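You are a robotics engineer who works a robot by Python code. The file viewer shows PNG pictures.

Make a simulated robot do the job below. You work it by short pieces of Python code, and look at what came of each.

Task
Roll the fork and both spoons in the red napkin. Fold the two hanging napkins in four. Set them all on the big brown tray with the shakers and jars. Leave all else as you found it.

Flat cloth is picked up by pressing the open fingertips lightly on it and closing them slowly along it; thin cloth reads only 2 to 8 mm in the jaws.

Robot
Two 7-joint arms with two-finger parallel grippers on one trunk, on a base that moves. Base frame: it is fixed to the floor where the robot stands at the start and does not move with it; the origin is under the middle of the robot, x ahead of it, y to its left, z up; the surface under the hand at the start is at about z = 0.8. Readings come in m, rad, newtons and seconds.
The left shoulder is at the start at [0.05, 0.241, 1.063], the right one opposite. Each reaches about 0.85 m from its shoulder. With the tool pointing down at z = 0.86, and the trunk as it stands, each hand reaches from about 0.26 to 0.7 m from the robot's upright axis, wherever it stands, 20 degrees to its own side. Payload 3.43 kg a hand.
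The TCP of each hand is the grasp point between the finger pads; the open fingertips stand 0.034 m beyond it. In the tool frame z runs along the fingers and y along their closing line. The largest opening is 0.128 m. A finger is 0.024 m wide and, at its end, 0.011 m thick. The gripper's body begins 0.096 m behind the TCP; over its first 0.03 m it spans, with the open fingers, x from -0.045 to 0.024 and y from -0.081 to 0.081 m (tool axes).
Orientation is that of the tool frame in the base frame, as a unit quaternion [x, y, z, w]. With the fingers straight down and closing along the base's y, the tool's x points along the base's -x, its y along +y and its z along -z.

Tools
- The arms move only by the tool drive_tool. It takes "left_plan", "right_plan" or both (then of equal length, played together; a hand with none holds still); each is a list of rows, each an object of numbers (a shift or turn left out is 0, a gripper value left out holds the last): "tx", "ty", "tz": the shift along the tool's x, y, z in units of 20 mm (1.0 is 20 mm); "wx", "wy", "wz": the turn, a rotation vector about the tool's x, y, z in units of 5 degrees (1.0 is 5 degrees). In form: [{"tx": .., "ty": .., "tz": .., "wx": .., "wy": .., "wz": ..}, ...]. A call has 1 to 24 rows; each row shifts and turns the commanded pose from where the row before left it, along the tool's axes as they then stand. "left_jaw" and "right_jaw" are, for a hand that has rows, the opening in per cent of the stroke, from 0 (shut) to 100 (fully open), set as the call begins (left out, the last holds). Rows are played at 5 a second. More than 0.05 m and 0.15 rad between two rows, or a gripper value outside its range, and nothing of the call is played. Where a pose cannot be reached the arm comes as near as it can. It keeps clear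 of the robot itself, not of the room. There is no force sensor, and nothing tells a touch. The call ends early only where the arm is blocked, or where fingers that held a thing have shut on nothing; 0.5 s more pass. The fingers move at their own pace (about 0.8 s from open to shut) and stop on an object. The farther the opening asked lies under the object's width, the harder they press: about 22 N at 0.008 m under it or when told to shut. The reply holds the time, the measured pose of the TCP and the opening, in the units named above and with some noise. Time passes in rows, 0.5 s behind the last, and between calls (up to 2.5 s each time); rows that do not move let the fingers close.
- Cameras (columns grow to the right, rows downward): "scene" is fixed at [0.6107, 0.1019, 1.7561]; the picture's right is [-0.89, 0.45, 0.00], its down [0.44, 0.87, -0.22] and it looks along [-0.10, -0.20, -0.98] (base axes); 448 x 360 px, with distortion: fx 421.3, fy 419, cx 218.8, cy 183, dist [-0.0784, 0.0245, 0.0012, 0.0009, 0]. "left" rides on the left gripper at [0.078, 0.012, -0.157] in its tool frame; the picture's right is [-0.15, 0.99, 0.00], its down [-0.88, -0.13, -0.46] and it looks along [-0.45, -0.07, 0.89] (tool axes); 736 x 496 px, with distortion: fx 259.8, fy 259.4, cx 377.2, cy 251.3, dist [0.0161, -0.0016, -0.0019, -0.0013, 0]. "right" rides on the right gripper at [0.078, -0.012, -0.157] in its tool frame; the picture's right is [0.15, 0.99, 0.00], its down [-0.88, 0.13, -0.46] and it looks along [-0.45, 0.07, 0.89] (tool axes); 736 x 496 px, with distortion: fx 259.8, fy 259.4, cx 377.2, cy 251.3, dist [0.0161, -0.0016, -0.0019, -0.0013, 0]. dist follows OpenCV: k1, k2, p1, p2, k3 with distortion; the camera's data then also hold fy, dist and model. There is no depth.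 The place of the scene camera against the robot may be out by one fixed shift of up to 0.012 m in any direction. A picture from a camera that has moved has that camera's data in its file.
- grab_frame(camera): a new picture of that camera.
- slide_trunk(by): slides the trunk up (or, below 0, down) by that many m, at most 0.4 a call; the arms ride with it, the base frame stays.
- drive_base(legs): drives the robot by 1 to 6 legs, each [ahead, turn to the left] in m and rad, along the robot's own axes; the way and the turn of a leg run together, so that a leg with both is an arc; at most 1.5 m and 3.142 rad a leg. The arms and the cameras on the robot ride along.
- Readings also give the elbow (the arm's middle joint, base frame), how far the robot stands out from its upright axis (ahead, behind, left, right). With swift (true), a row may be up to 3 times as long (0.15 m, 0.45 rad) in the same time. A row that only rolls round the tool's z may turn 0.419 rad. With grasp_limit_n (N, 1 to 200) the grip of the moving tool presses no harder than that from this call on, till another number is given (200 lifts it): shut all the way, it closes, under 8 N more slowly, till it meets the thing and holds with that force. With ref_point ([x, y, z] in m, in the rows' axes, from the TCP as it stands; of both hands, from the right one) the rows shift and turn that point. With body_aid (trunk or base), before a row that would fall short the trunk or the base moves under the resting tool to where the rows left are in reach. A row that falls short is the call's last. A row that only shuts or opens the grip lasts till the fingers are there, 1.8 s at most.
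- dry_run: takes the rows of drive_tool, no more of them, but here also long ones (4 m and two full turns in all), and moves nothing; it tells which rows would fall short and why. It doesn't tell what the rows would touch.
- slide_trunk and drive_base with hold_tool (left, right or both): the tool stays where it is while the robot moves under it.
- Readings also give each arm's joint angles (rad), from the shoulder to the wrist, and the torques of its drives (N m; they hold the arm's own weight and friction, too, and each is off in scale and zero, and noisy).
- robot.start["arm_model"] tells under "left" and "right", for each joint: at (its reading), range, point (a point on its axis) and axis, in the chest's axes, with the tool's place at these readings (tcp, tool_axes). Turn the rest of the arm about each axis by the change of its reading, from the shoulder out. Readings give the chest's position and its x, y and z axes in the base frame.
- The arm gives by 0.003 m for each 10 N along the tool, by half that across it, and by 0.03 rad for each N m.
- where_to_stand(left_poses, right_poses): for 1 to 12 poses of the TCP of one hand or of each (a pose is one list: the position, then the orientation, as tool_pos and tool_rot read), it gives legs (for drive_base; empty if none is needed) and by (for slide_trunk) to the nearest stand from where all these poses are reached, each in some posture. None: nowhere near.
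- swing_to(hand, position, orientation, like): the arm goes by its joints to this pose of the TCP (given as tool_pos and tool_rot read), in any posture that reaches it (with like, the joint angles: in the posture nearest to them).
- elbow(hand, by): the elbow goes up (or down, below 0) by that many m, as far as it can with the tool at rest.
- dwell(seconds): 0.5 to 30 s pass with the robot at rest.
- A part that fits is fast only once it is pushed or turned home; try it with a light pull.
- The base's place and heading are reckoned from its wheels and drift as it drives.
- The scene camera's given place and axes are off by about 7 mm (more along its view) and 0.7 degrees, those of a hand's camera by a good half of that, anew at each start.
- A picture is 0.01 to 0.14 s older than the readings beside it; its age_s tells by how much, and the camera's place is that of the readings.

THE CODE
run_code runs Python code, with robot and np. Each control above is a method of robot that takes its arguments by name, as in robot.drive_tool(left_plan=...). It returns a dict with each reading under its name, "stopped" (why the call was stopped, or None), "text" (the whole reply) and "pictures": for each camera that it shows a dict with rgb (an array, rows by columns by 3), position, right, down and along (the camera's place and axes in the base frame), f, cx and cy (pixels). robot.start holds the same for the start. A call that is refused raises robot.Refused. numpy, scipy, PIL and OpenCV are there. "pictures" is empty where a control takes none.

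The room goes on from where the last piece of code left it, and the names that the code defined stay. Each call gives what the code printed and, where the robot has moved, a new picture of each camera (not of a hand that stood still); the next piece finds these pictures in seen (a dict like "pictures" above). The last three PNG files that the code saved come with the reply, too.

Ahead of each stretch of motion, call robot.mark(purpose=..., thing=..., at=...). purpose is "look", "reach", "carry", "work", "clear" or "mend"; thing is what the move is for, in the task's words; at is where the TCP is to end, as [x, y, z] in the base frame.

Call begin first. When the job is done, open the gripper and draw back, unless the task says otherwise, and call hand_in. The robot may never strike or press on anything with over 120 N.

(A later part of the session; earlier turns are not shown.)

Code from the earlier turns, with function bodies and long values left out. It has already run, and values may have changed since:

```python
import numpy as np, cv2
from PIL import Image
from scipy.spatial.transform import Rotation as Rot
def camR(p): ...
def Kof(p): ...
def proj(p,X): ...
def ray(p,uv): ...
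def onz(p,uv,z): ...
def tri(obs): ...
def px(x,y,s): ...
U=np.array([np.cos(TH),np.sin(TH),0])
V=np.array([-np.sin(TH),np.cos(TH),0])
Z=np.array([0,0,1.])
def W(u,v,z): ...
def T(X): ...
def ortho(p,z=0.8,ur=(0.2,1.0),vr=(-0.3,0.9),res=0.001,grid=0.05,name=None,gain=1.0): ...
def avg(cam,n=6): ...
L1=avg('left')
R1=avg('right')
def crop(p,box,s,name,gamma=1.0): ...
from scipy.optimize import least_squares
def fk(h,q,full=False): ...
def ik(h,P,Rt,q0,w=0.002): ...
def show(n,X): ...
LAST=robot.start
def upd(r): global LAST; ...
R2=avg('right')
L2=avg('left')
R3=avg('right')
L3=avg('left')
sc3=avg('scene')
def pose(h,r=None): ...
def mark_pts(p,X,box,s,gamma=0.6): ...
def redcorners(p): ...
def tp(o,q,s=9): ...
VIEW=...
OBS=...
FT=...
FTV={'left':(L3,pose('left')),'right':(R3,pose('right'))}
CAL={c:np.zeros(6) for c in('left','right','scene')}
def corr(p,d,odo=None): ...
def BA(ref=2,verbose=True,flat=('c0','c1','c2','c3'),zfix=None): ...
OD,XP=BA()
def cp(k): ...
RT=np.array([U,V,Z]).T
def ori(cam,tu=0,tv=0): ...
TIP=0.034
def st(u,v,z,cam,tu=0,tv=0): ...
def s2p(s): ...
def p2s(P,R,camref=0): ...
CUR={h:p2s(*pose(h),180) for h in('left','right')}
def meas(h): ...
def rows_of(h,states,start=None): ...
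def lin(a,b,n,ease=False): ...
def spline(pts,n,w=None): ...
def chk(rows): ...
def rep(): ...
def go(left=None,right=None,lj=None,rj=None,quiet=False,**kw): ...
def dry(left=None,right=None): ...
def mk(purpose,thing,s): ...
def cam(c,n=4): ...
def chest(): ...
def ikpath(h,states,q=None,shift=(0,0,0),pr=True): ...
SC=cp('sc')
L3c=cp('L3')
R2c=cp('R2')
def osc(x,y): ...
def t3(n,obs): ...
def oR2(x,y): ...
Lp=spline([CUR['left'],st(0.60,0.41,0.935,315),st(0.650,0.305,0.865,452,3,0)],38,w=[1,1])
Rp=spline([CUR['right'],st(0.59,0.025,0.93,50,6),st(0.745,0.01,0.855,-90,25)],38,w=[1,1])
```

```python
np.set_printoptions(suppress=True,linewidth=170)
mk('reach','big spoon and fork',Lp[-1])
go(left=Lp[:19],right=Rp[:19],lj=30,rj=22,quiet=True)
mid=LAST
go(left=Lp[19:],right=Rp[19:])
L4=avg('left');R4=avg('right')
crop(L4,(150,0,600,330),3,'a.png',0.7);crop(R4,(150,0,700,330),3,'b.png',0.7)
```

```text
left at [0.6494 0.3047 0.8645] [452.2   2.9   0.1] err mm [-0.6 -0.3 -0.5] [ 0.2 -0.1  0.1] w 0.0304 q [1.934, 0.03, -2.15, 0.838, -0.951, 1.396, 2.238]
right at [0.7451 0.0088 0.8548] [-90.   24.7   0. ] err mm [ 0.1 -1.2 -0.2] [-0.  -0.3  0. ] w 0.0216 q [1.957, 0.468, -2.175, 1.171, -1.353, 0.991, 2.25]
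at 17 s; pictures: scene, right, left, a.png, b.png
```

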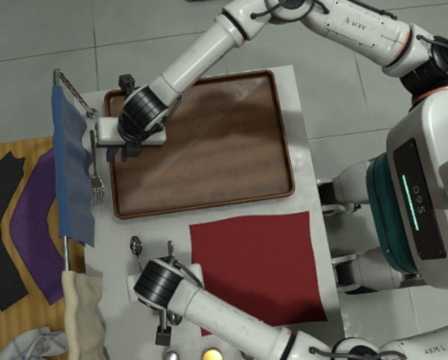

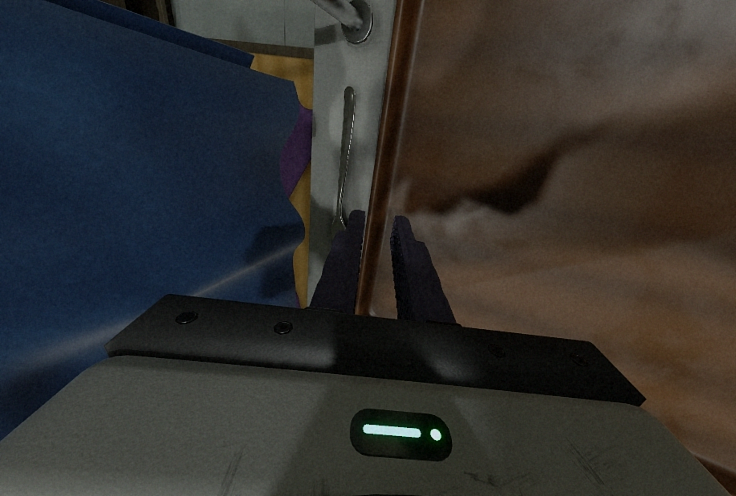

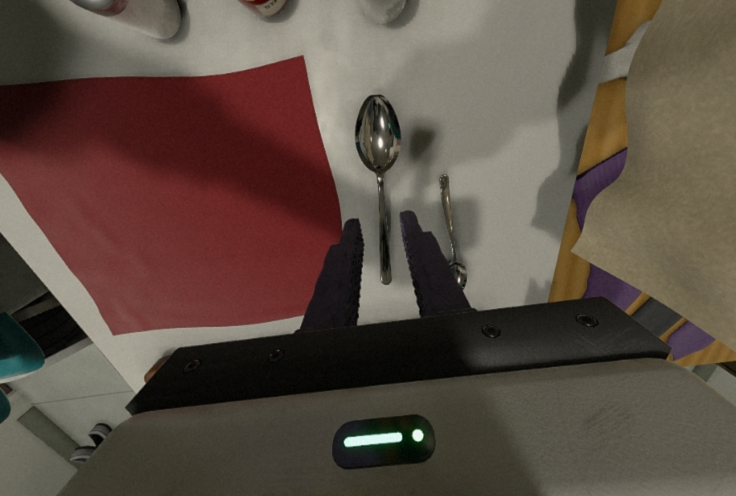

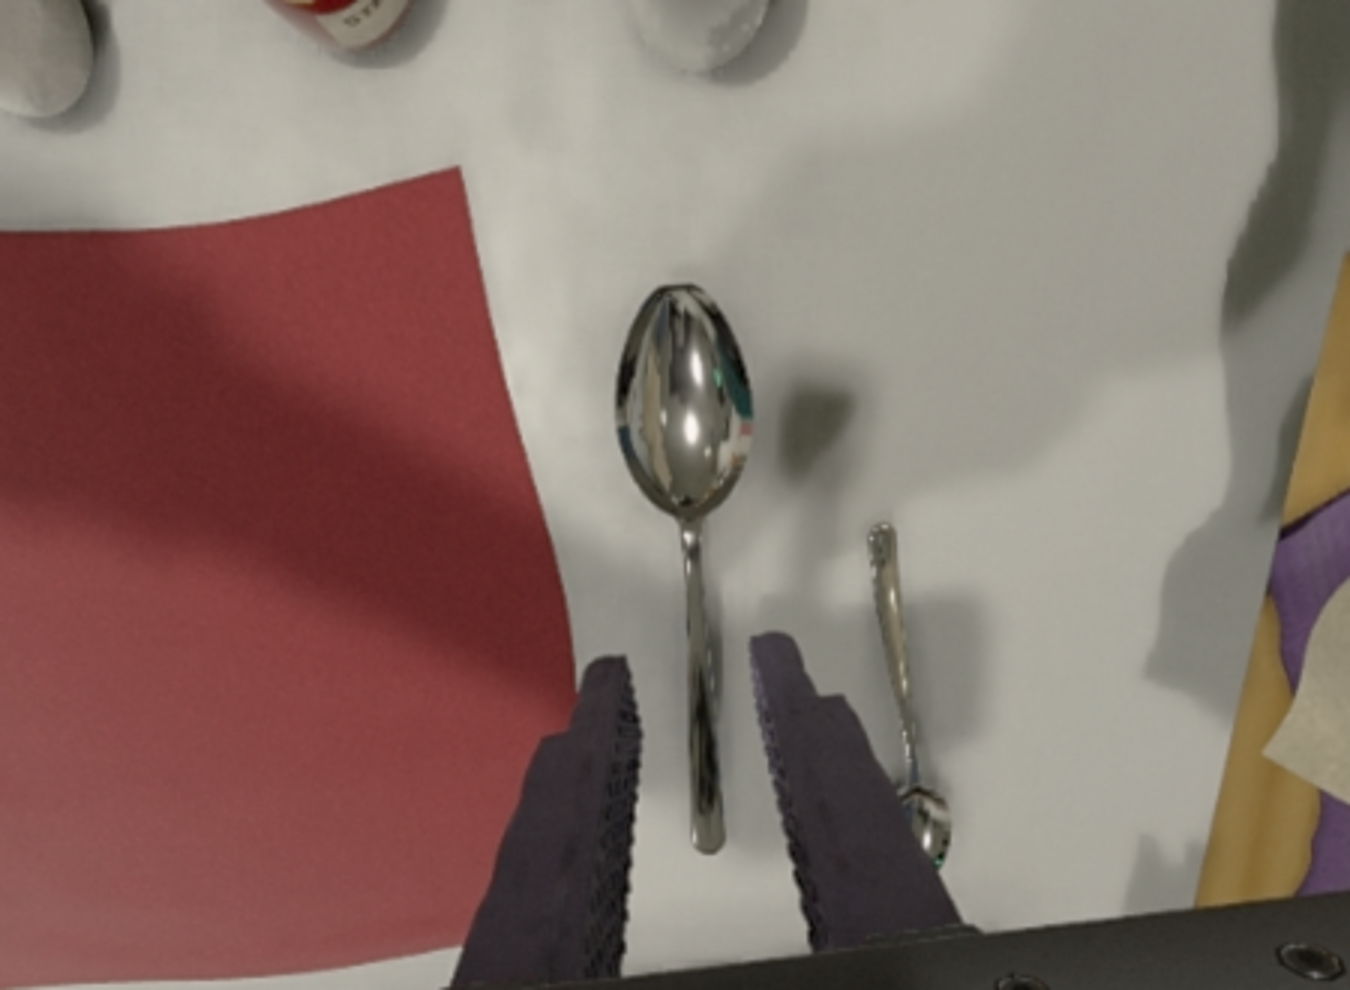

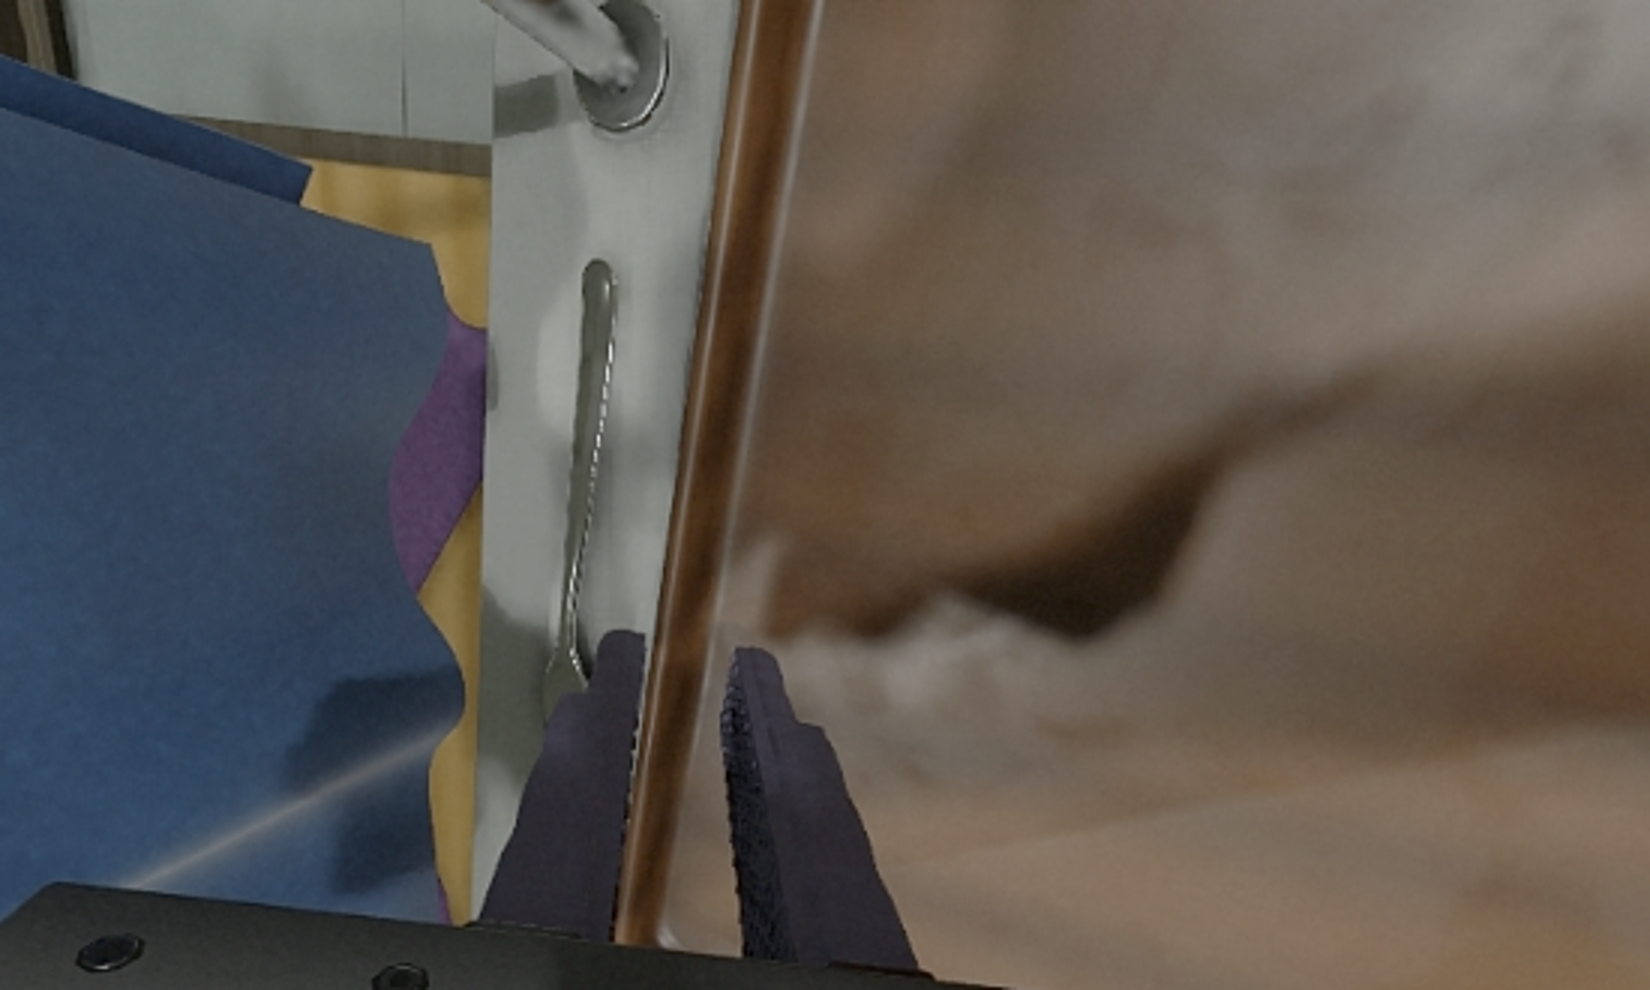

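```python
VIEW['L4']=(L4,'left',2);VIEW['R4']=(R4,'right',2)
o4=(150,0)
OBS+=[('c2','L4',tp(o4,(461,165),3)),('c0','L4',np.array([112.3,334.6])),
('fe','sc',osc(1092,217)),('fe','L3',tp((0,330),(390,322),8)),('fe','R4',tp(o4,(598,260),3)),
('fn','sc',osc(862,220)),('fn','L3',tp((0,330),(870,296),8)),('fn','R4',tp(o4,(567,648),3)),
('sn','sc',osc(244,524)),('sn','R2',oR2(586,323)),('sn','L4',tp(o4,(690,518),3)),
('se','sc',osc(503,537)),('se','R2',oR2(773,354)),('se','L4',tp(o4,(708,855),3)),
('st','sc',osc(123,521)),('st','R2',oR2(495,321)),('st','L4',tp(o4,(680,283),3)),
('te','sc',osc(271,405)),('te','R2',oR2(604,256)),('te','L4',tp(o4,(881,522),3))]
OD,XP=BA()
SC_old=SC;SC=cp('sc');L4c=cp('L4');R4c=cp('R4');L3c=cp('L3')
def osc0(x,y): return proj(SC_old,W(0.92-y*0.0005,0.46-x*0.0005,0.8))
t3('tsp neck',[(SC,osc0(458,382)),(L4c,tp(o4,(912,785),3))])
t3('beige corner',[(SC,osc0(380,208)),(L4c,tp(o4,(1263,753),3))])
t3('blue hem',[(SC,osc0(1112,196)),(R4c,tp(o4,(447,315),3))])
t3('blue hem2',[(SC,osc0(948,211)),(R4c,tp(o4,(465,700),3))])
def onu(p,uv,u):
    d=ray(p,uv)[0];t=(u-p['position']@U)/(d@U);return p['position']+t*d
for u in(0.79,0.80,0.81,0.82): show('front c',onu(R4c,tp(o4,(431,244),3),u));show('   back c',onu(R4c,tp(o4,(313,167),3),u))
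crop(seen['scene'],(50,60,210,180),8,'a.png',0.7)
# gripper body: front plate corners in the tool frame
P,R=pose('right')
for uv in((167,294),(108,348),(590,342),(645,400)):
    d=ray(R4c,uv)[0]@R;o=(R4c['position']-P)@R
    print(uv,[np.round(o+d*(z-o[2])/d[2],3) for z in(-0.096,-0.11)])
Image.fromarray(np.hstack([(255*(mid['pictures'][c]['rgb']/255.)**.7).astype(np.uint8) for c in('left','right')])).save('b.png')
```

```text
rms 0.3390896984721746 max 2.212321817216818 ztop 0.7996524891475442 +- 0.0007412376770209034 fw 0.011200956615741942
left [-0.0051  0.003   0.0038  0.0073  0.007   0.0044]
right [-0.0018  0.0028  0.003   0.0057  0.0096 -0.0026]
scene [ 0.0052  0.0077 -0.0162 -0.0045 -0.0059  0.0037]
{0: array([-0.0004, -0.0003,  0.001 ]), 1: array([ 0.0003, -0.0017, -0.0038]), 2: array([0., 0., 0.])}
c0 [0.3209 0.1869 0.7997]
c1 [0.3243 0.4378 0.7997]
c2 [0.6053 0.4308 0.7996]
c3 [0.6027 0.1801 0.7995]
fe [ 0.8116 -0.0865  0.8002]
fn [0.8071 0.0289 0.8078]
se [0.648  0.2102 0.8011]
sn [0.6539 0.338  0.8139]
st [0.6574 0.3982 0.8112]
te [0.7152 0.3271 0.7999]
tsp neck [0.7261 0.2319 0.8046] [0.0006, 0.0006]
beige corner [0.792  0.2732 0.88  ] [0.0005, 0.0005]
blue hem [ 0.7991 -0.0646  0.8806] [0.0013, 0.0013]
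blue hem2 [0.7879 0.0156 0.889 ] [0.001, 0.001]
front c [ 0.79   -0.0761  0.8978]
   back c [ 0.79   -0.0814  0.9238]
front c [ 0.8    -0.0772  0.8859]
   back c [ 0.8    -0.0829  0.9142]
front c [ 0.81   -0.0782  0.874 ]
   back c [ 0.81   -0.0844  0.9046]
front c [ 0.82   -0.0792  0.8621]
   back c [ 0.82   -0.0859  0.895 ]
(167, 294) [array([ 0.022, -0.063, -0.096]), array([ 0.034, -0.051, -0.11 ])]
(108, 348) [array([-0.001, -0.084, -0.096]), array([ 0.016, -0.067, -0.11 ])]
(590, 342) [array([ 0.022,  0.063, -0.096]), array([ 0.034,  0.045, -0.11 ])]
(645, 400) [array([-0.002,  0.097, -0.096]), array([ 0.016,  0.071, -0.11 ])]
Traceback (most recent call last):
  File "code14", line 27, in <module>
    Image.fromarray(np.hstack([(255*(mid['pictures'][c]['rgb']/255.)**.7).astype(np.uint8) for c in('left','right')])).save('b.png')
                                     ~~~~~~~~~~~~~~~^^^
KeyError: 'left'
at 17 s; pictures: a.png
```

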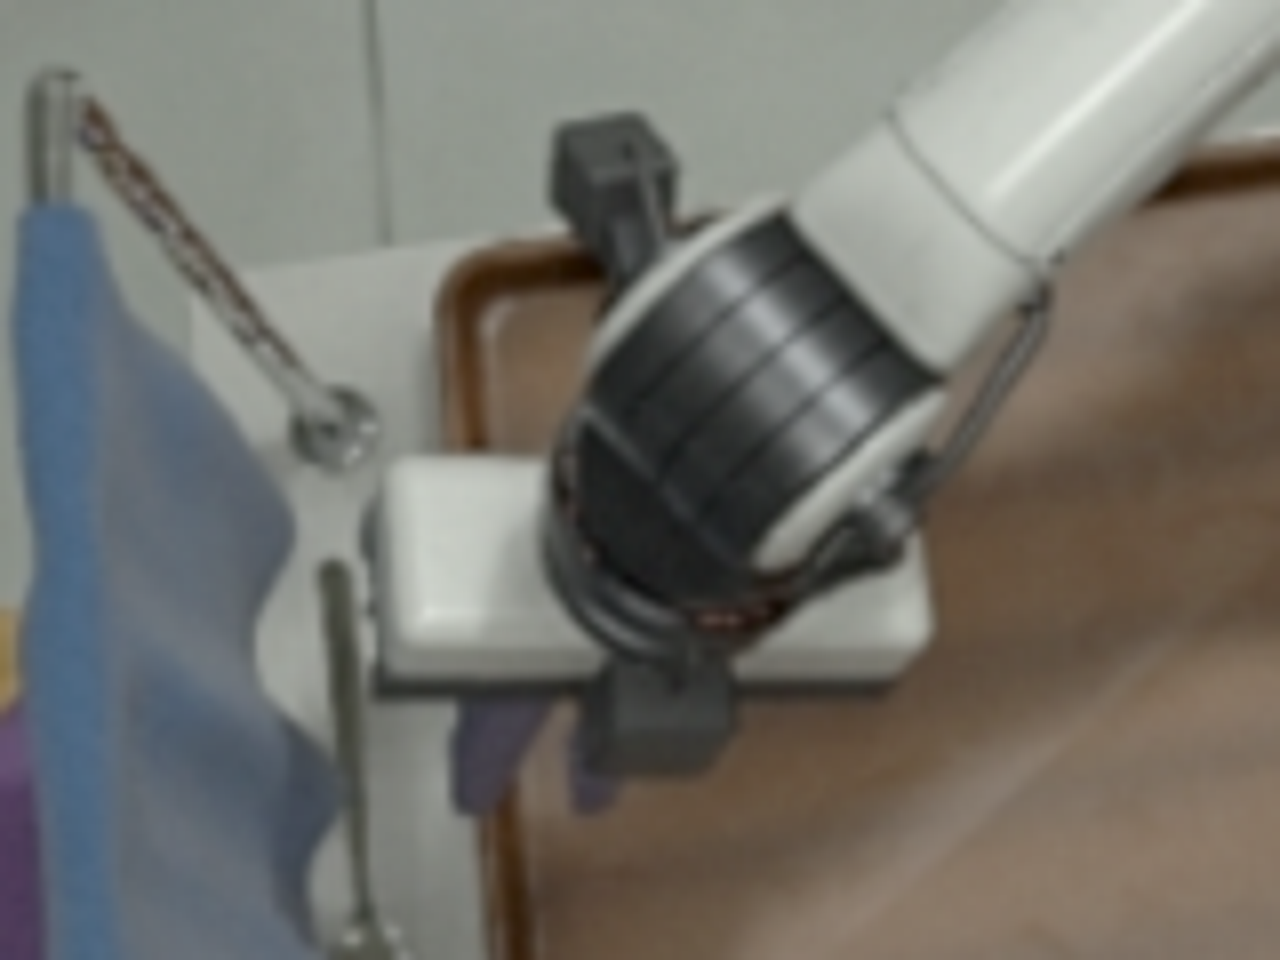

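```python
ims=[]
for k in('sc','R4','L3','L1'):
    p=cp(k);print(k,np.round(T(p['position']),3))
    im=ortho(p,z=0.8,ur=(0.775,0.85),vr=(-0.11,0.12),res=0.0002,grid=0.01,gain={'R4':2.3,'sc':1.2}.get(k,1.8));ims.append(im)
Image.fromarray(np.vstack(ims)).save('a.png')
```

```text
sc [0.542 0.304 1.77 ]
R4 [ 0.677 -0.065  1.032]
L3 [0.49  0.516 1.119]
L1 [0.336 0.412 1.119]
at 17 s; pictures: a.png
```

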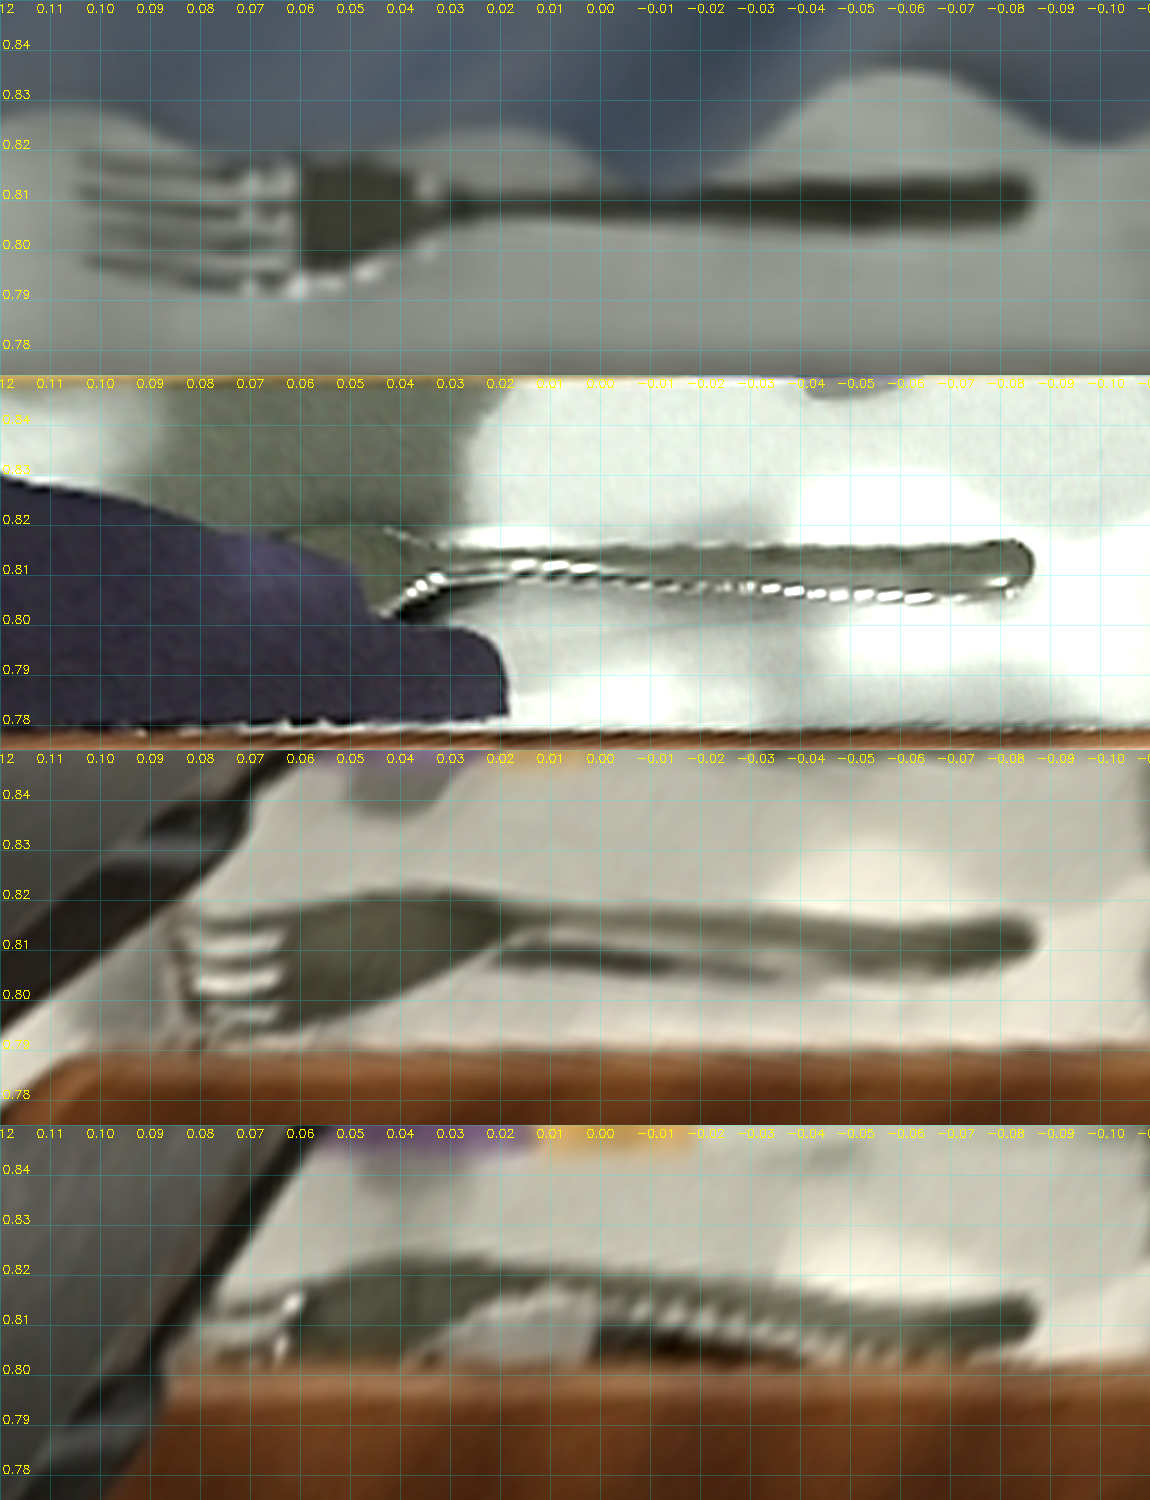

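```python
s4=cam('scene',6)
P,R=pose('right')
X=[P+R@np.array([x,y,z]) for x in(-0.024,0.024) for y in(-0.068,0.068) for z in(-0.096,-0.15)]
X+=[W(0.8065,v,z) for v in(-0.126,) for z in(0.8,0.9,1.0,1.025)]+[W(0.805,v,1.025) for v in(0.2,0.23)]
Image.fromarray(mark_pts(s4,X,(40,55,200,275),6,0.7)).save('a.png')
show('post',onz(R4c,tp(o4,(622,62),3),0.804))
for z in(1.02,1.025,1.03):show('rail',onz(SC,px(145,800,4)+o_ if False else px(145,800,4)+np.array([30,55]),z));show('  end',onz(SC,px(107,70,4)+np.array([30,55]),z))
```

```text
post [ 0.8079 -0.1294  0.804 ]
rail [0.8124 0.2316 1.02  ]
  end [ 0.8107 -0.1292  1.02  ]
rail [0.8106 0.2321 1.025 ]
  end [ 0.8089 -0.1263  1.025 ]
rail [0.8088 0.2326 1.03  ]
  end [ 0.8071 -0.1234  1.03  ]
at 17 s; pictures: a.png
```

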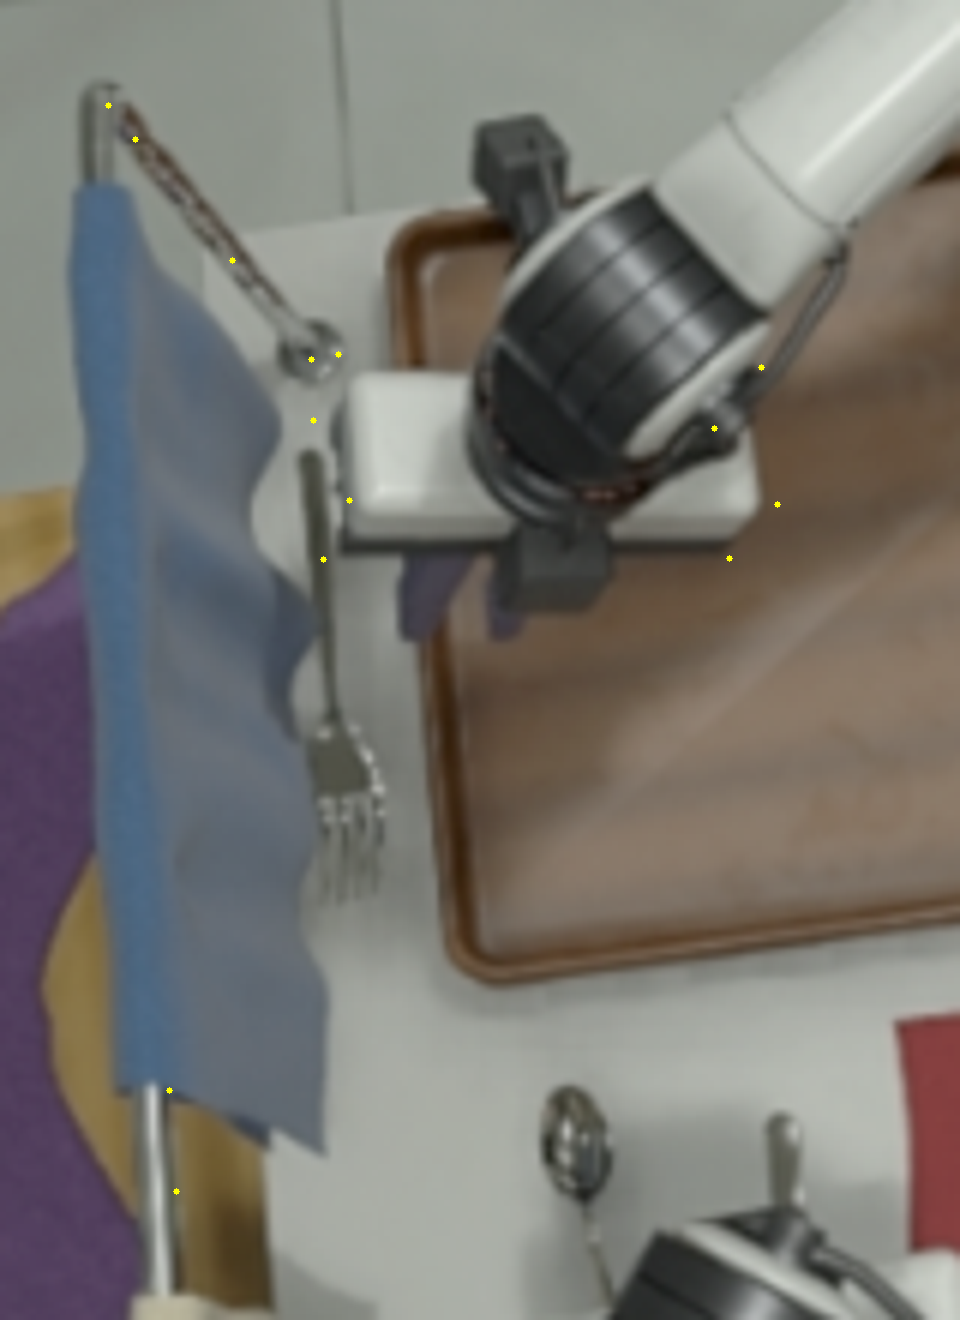

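```python
Lg=st(0.6530,0.315,0.803,447.1,3);Rg=st(0.808,0.012,0.8058,-87.8,23)
Rp=spline([CUR['right'],st(0.787,0.012,0.846,-88,25),st(0.799,0.012,0.826,-87.8,24),Rg],10,w=[4,2.5,3.5])
Lp=spline([CUR['left'],st(0.653,0.314,0.825,447.3,3),Lg],10,w=[1,1])
dry(left=Lp,right=Rp)
mk('reach','fork and big spoon',Rg)
go(left=Lp,right=Rp,rj=17,lj=24)
R5=cam('right');L5=cam('left')
crop(R5,(280,60,480,300),5,'a.png',0.6);crop(L5,(280,20,480,300),4,'b.png',0.7)
```

```text
every row is in reach
left at [0.6525 0.3141 0.8039] [447.    3.   -0.2] err mm [-0.5 -0.9  0.9] [-0.1  0.  -0.2] w 0.0242 q [1.84, 0.059, -2.171, 0.878, -1.005, 1.286, 2.159]
right at [0.8062 0.0109 0.8086] [-88.   23.2   0.2] err mm [-1.8 -1.1  2.8] [-0.2  0.2  0.2] w 0.0166 q [1.688, 0.225, -2.065, 0.557, -1.237, 1.045, 1.874]
at 19 s; pictures: scene, right, left, a.png, b.png
```

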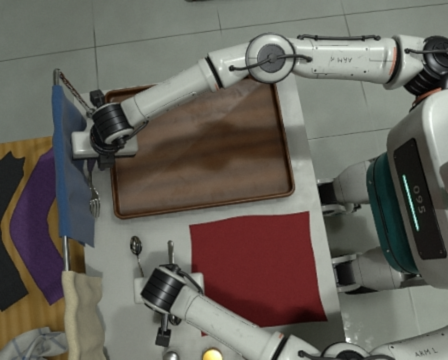

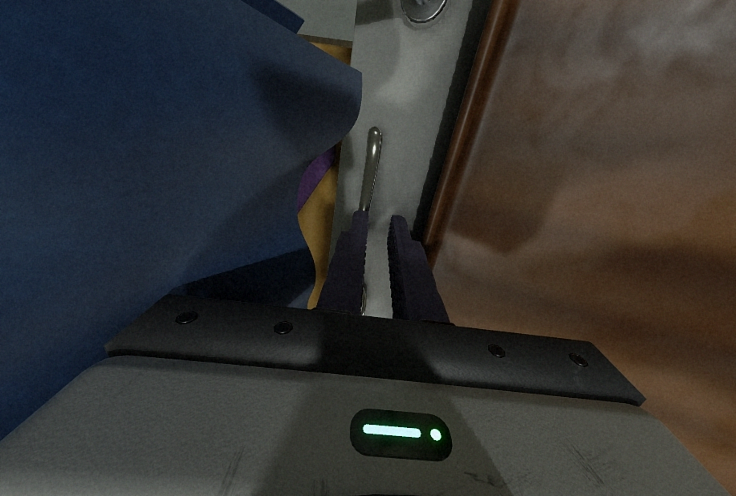

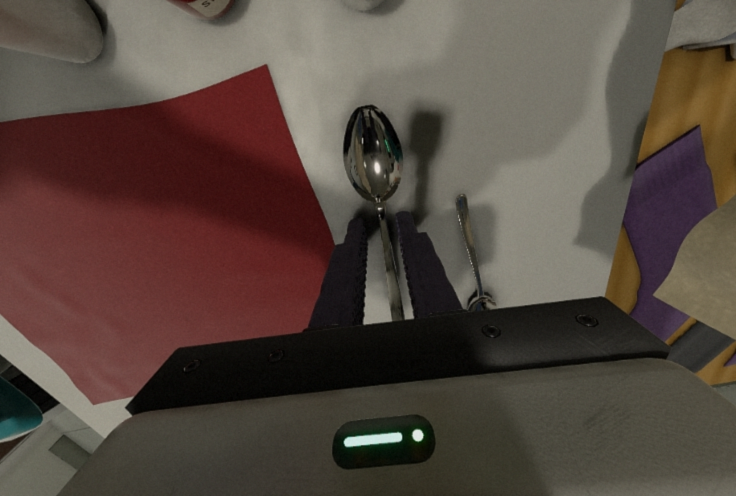

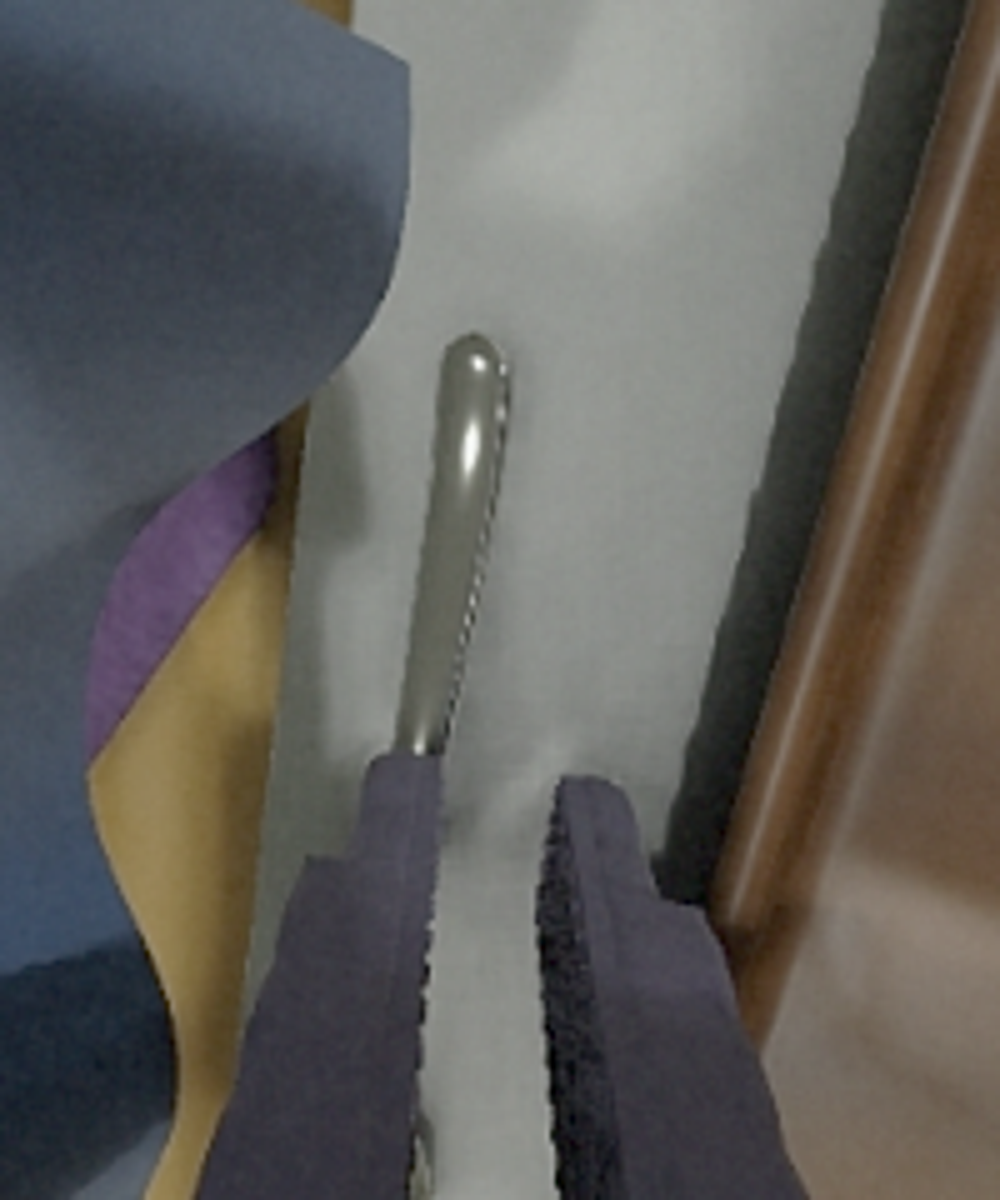

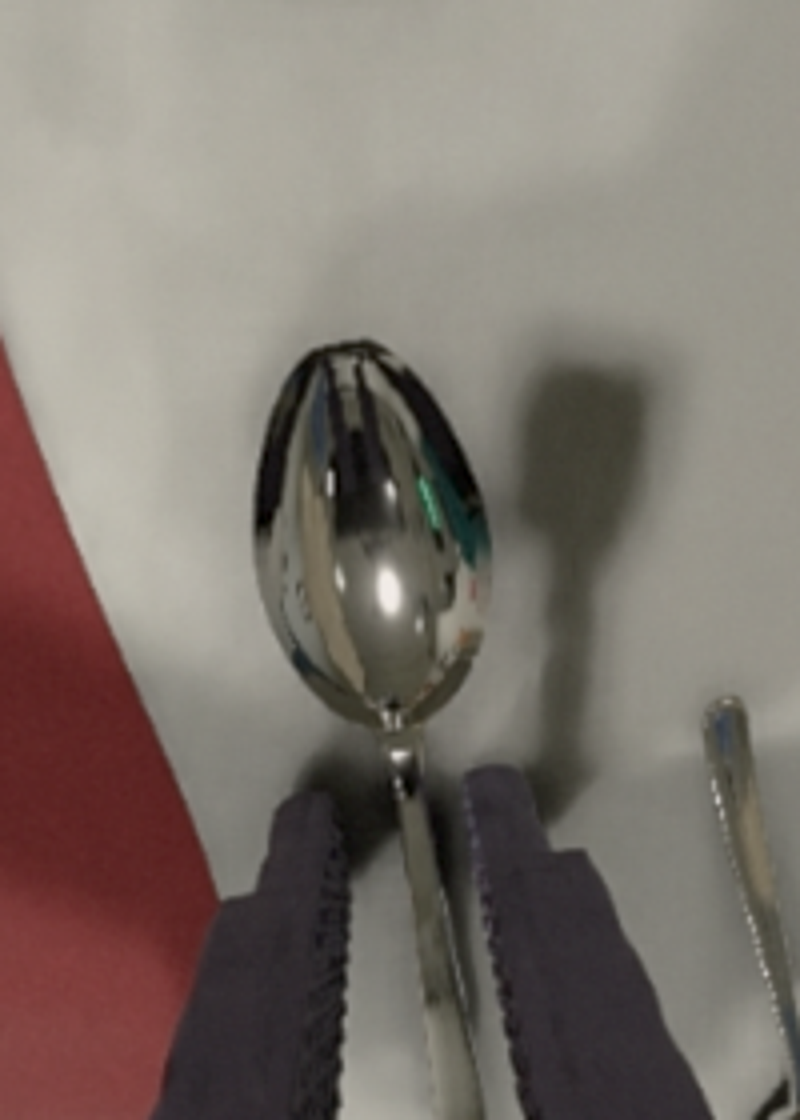

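```python
r=upd(robot.grab_frame(camera='right'));print(r['text']);
o5=(280,60)
for z in(0.80,0.805,0.81):
    show('end',onz(R5,tp(o5,(475,333),5),z));show('   neck',onz(R5,tp(o5,(420,750),5),z));show('      tip far inner',onz(R5,tp(o5,(442,756),5),z))
t3('end',[(R5,tp(o5,(475,333),5)),(R4c,tp(o4,(598,260),3))])
im=ortho(R5,z=0.8,ur=(0.765,0.85),vr=(-0.15,0.12),res=0.0002,grid=0.01,gain=2.5)
s5=cam('scene',6)
im2=ortho(s5,z=0.8,ur=(0.765,0.85),vr=(-0.15,0.12),res=0.0002,grid=0.01,gain=1.3)
Image.fromarray(np.vstack([im,im2])).save('a.png')
print(T(R5['position']))
```

```text
taken
end [ 0.8257 -0.0579  0.8   ]
   neck [0.8233 0.0035 0.8   ]
      tip far inner [0.8194 0.0034 0.8   ]
end [ 0.8236 -0.0581  0.805 ]
   neck [0.8213 0.0018 0.805 ]
      tip far inner [0.8174 0.0016 0.805 ]
end [ 0.8215 -0.0582  0.81  ]
   neck [0.8192 0.     0.81  ]
      tip far inner [ 0.8155 -0.0002  0.81  ]
end [ 0.7938 -0.0707  0.8509] [0.0148, 0.0148]
[ 0.74573856 -0.06298066  0.98865522]
at 19 s; pictures: a.png
```

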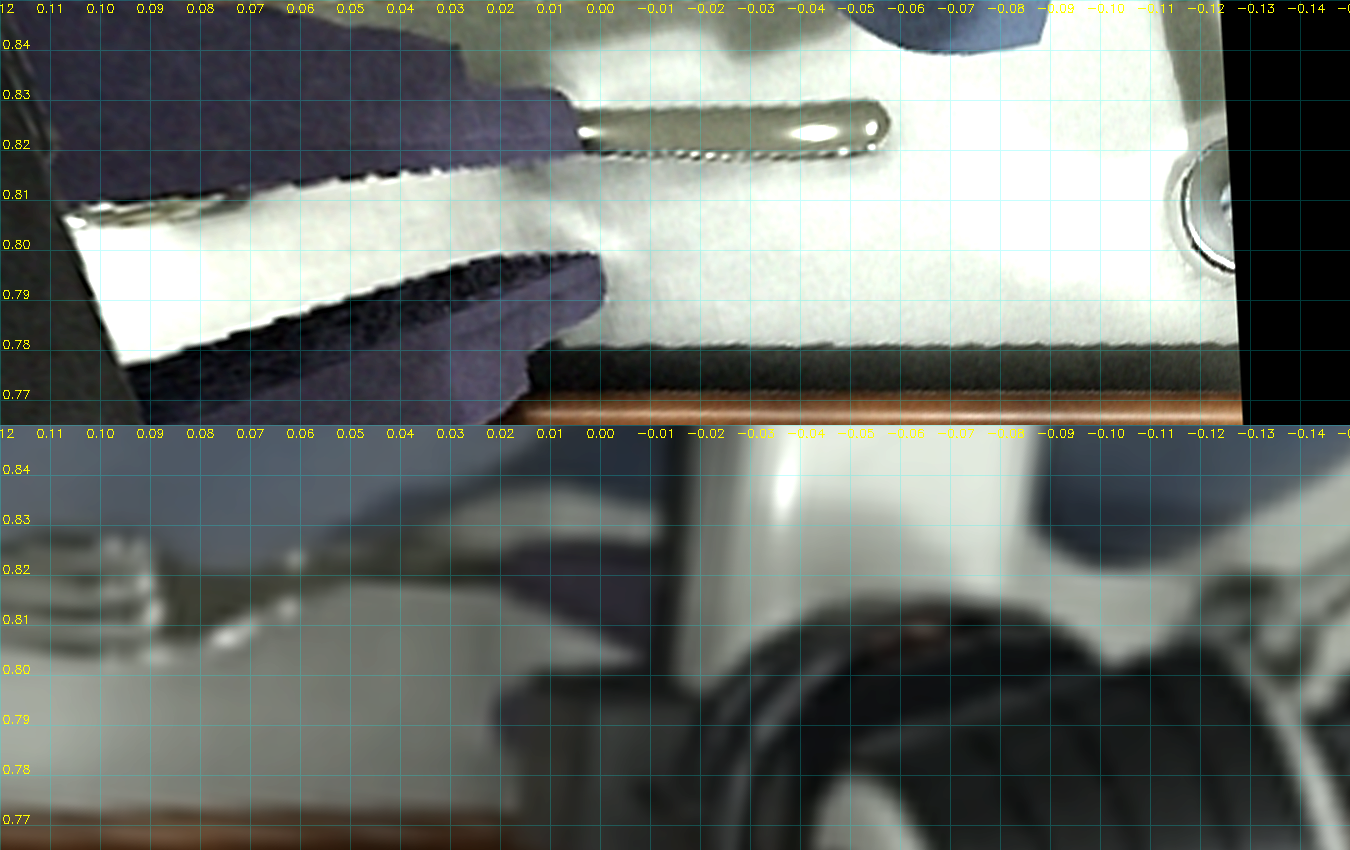

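```python
def tool_from_cam(h,p):
    # told tool pose from a picture's told camera pose
    p0=robot.start['pictures'][h];P0,R0_=pose(h,robot.start)
    Rc=camR(p0)@R0_;t=(p0['position']-P0)@R0_
    R=camR(p).T@Rc;u_,_,vt=np.linalg.svd(R);R=u_@vt
    return p2s(p['position']-R@t,R,CUR[h][3])
print(tool_from_cam('right',avg('right',4)),tool_from_cam('left',avg('left',4)))
def dwell_state(): return None
LAST=None
a=CUR['right'];Rp=[st(0.806,0.012,0.812,-87.8,23.5),st(0.807,0.016,0.817,-87.8,24.5),st(0.813,0.028,0.819,-87.8,25.5),st(0.819,0.038,0.819,-87.8,26),st(0.8215,0.041,0.817,-87.8,26),st(0.8215,0.041,0.817,-87.8,26)]
dry(right=Rp+[st(0.822,0.041,0.805,-87.8,26)])
mk('mend','fork',Rp[-1])
go(left=[CUR['left']]*6,right=Rp,lj=0)
print(LAST['right_joint torques'])
R6=cam('right');crop(R6,(280,60,480,330),4,'a.png',0.6)
im=ortho(R6,z=0.809,ur=(0.765,0.85),vr=(-0.1,0.17),res=0.0002,grid=0.01,gain=2.5,name='b.png')
```

```text
[  0.80610778   0.01087811   0.80874033 -88.09018713  23.21669439   0.25501063] [  0.6500044    0.31488655   0.80389476 447.07810694   2.94132188  -0.10388817]
every row is in reach
left at [0.6531 0.3142 0.8031] [447.    2.9  -0.2] err mm [ 0.1 -0.8  0.1] [-0.1 -0.1 -0.2] w 0.0058 q [1.84, 0.059, -2.171, 0.878, -1.007, 1.286, 2.159]
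right at [0.8215 0.0406 0.8176] [-87.9  25.8  -0.1] err mm [ 0.  -0.4  0.6] [-0.1 -0.2 -0.1] w 0.0166 q [1.672, 0.131, -2.058, 0.457, -1.251, 1.035, 1.887]
[17.39, 0.86, 1.82, -3.16, -0.27, -0.48, 0.06]
at 21 s; pictures: scene, right, left, a.png, b.png
```

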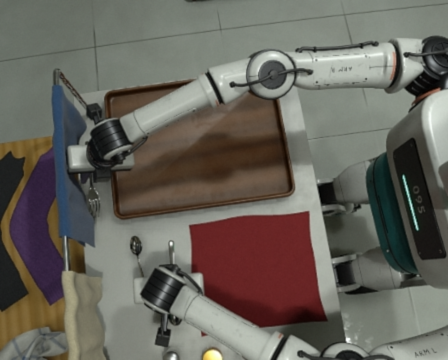

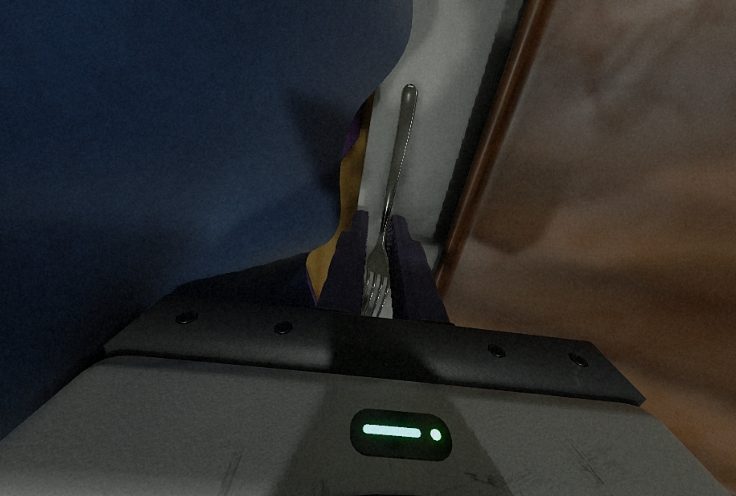

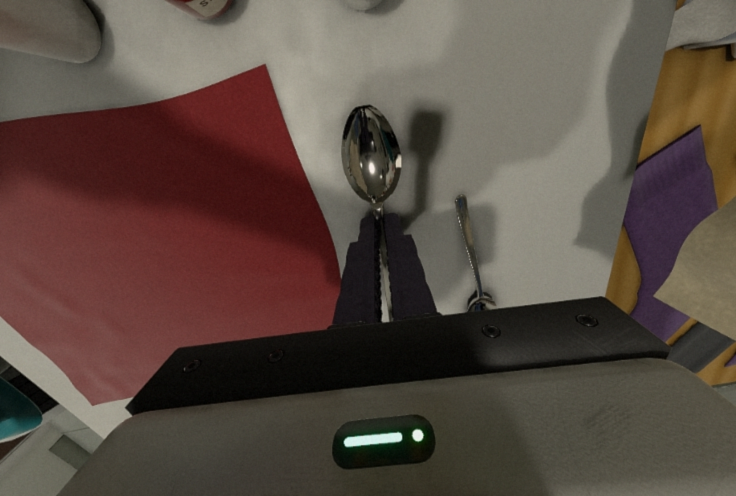

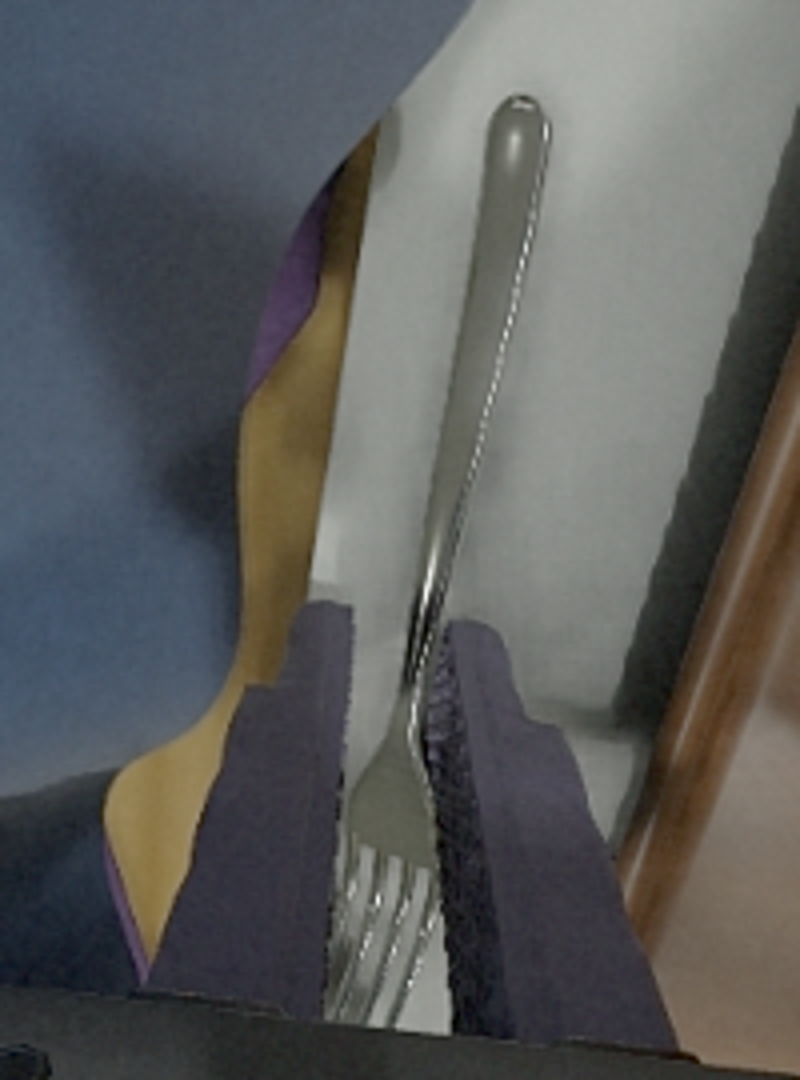

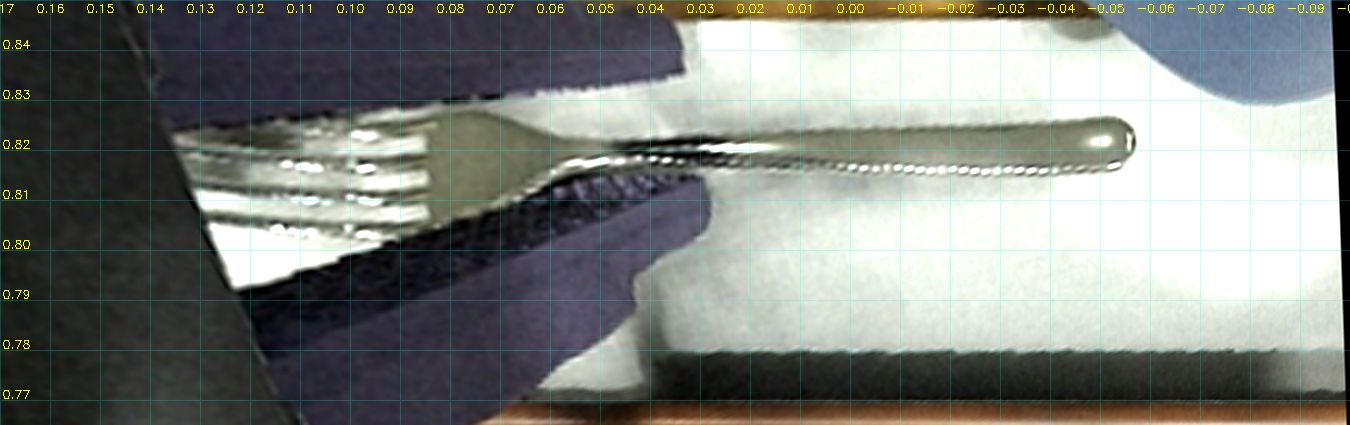

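```python
Rg=st(0.821,0.040,0.8075,-87.8,26)
mk('reach','fork',Rg)
go(right=lin(CUR['right'],Rg,3));print(LAST['right_joint torques'])
Rg2=st(0.8208,0.040,0.8045,-87.8,26)
go(right=lin(Rg,Rg2,2)+[Rg2]*2,rj=0);print(LAST['right_joint torques'])
R7=cam('right');crop(R7,(280,60,480,330),4,'a.png',0.6)
```

```text
left at [0.653  0.3143 0.8035] [447.    3.   -0.2] err mm [-0.  -0.7  0.5] [-0.1  0.  -0.2] w 0.0058 q [1.84, 0.059, -2.171, 0.878, -1.007, 1.286, 2.159]
right at [0.8213 0.0395 0.8094] [-87.8  25.8  -0.1] err mm [ 0.3 -0.5  1.9] [-0.  -0.2 -0.1] w 0.0164 q [1.66, 0.136, -2.059, 0.464, -1.257, 1.018, 1.89]
[15.06, 1.28, 1.14, -2.35, -0.44, -0.3, 0.07]
left at [0.6527 0.3143 0.8035] [447.    3.   -0.2] err mm [-0.3 -0.7  0.5] [-0.1  0.  -0.2] w 0.0058 q [1.84, 0.059, -2.171, 0.878, -1.007, 1.286, 2.159]
right at [0.8215 0.0389 0.808 ] [-87.9  26.2  -0.1] err mm [ 0.7 -1.1  3.5] [-0.1  0.2 -0.1] w 0.0062 q [1.662, 0.143, -2.063, 0.482, -1.262, 1.005, 1.902]
[13.81, -0.13, 1.53, -2.9, -0.29, -0.16, 0.0]
at 23 s; pictures: scene, right, a.png
```

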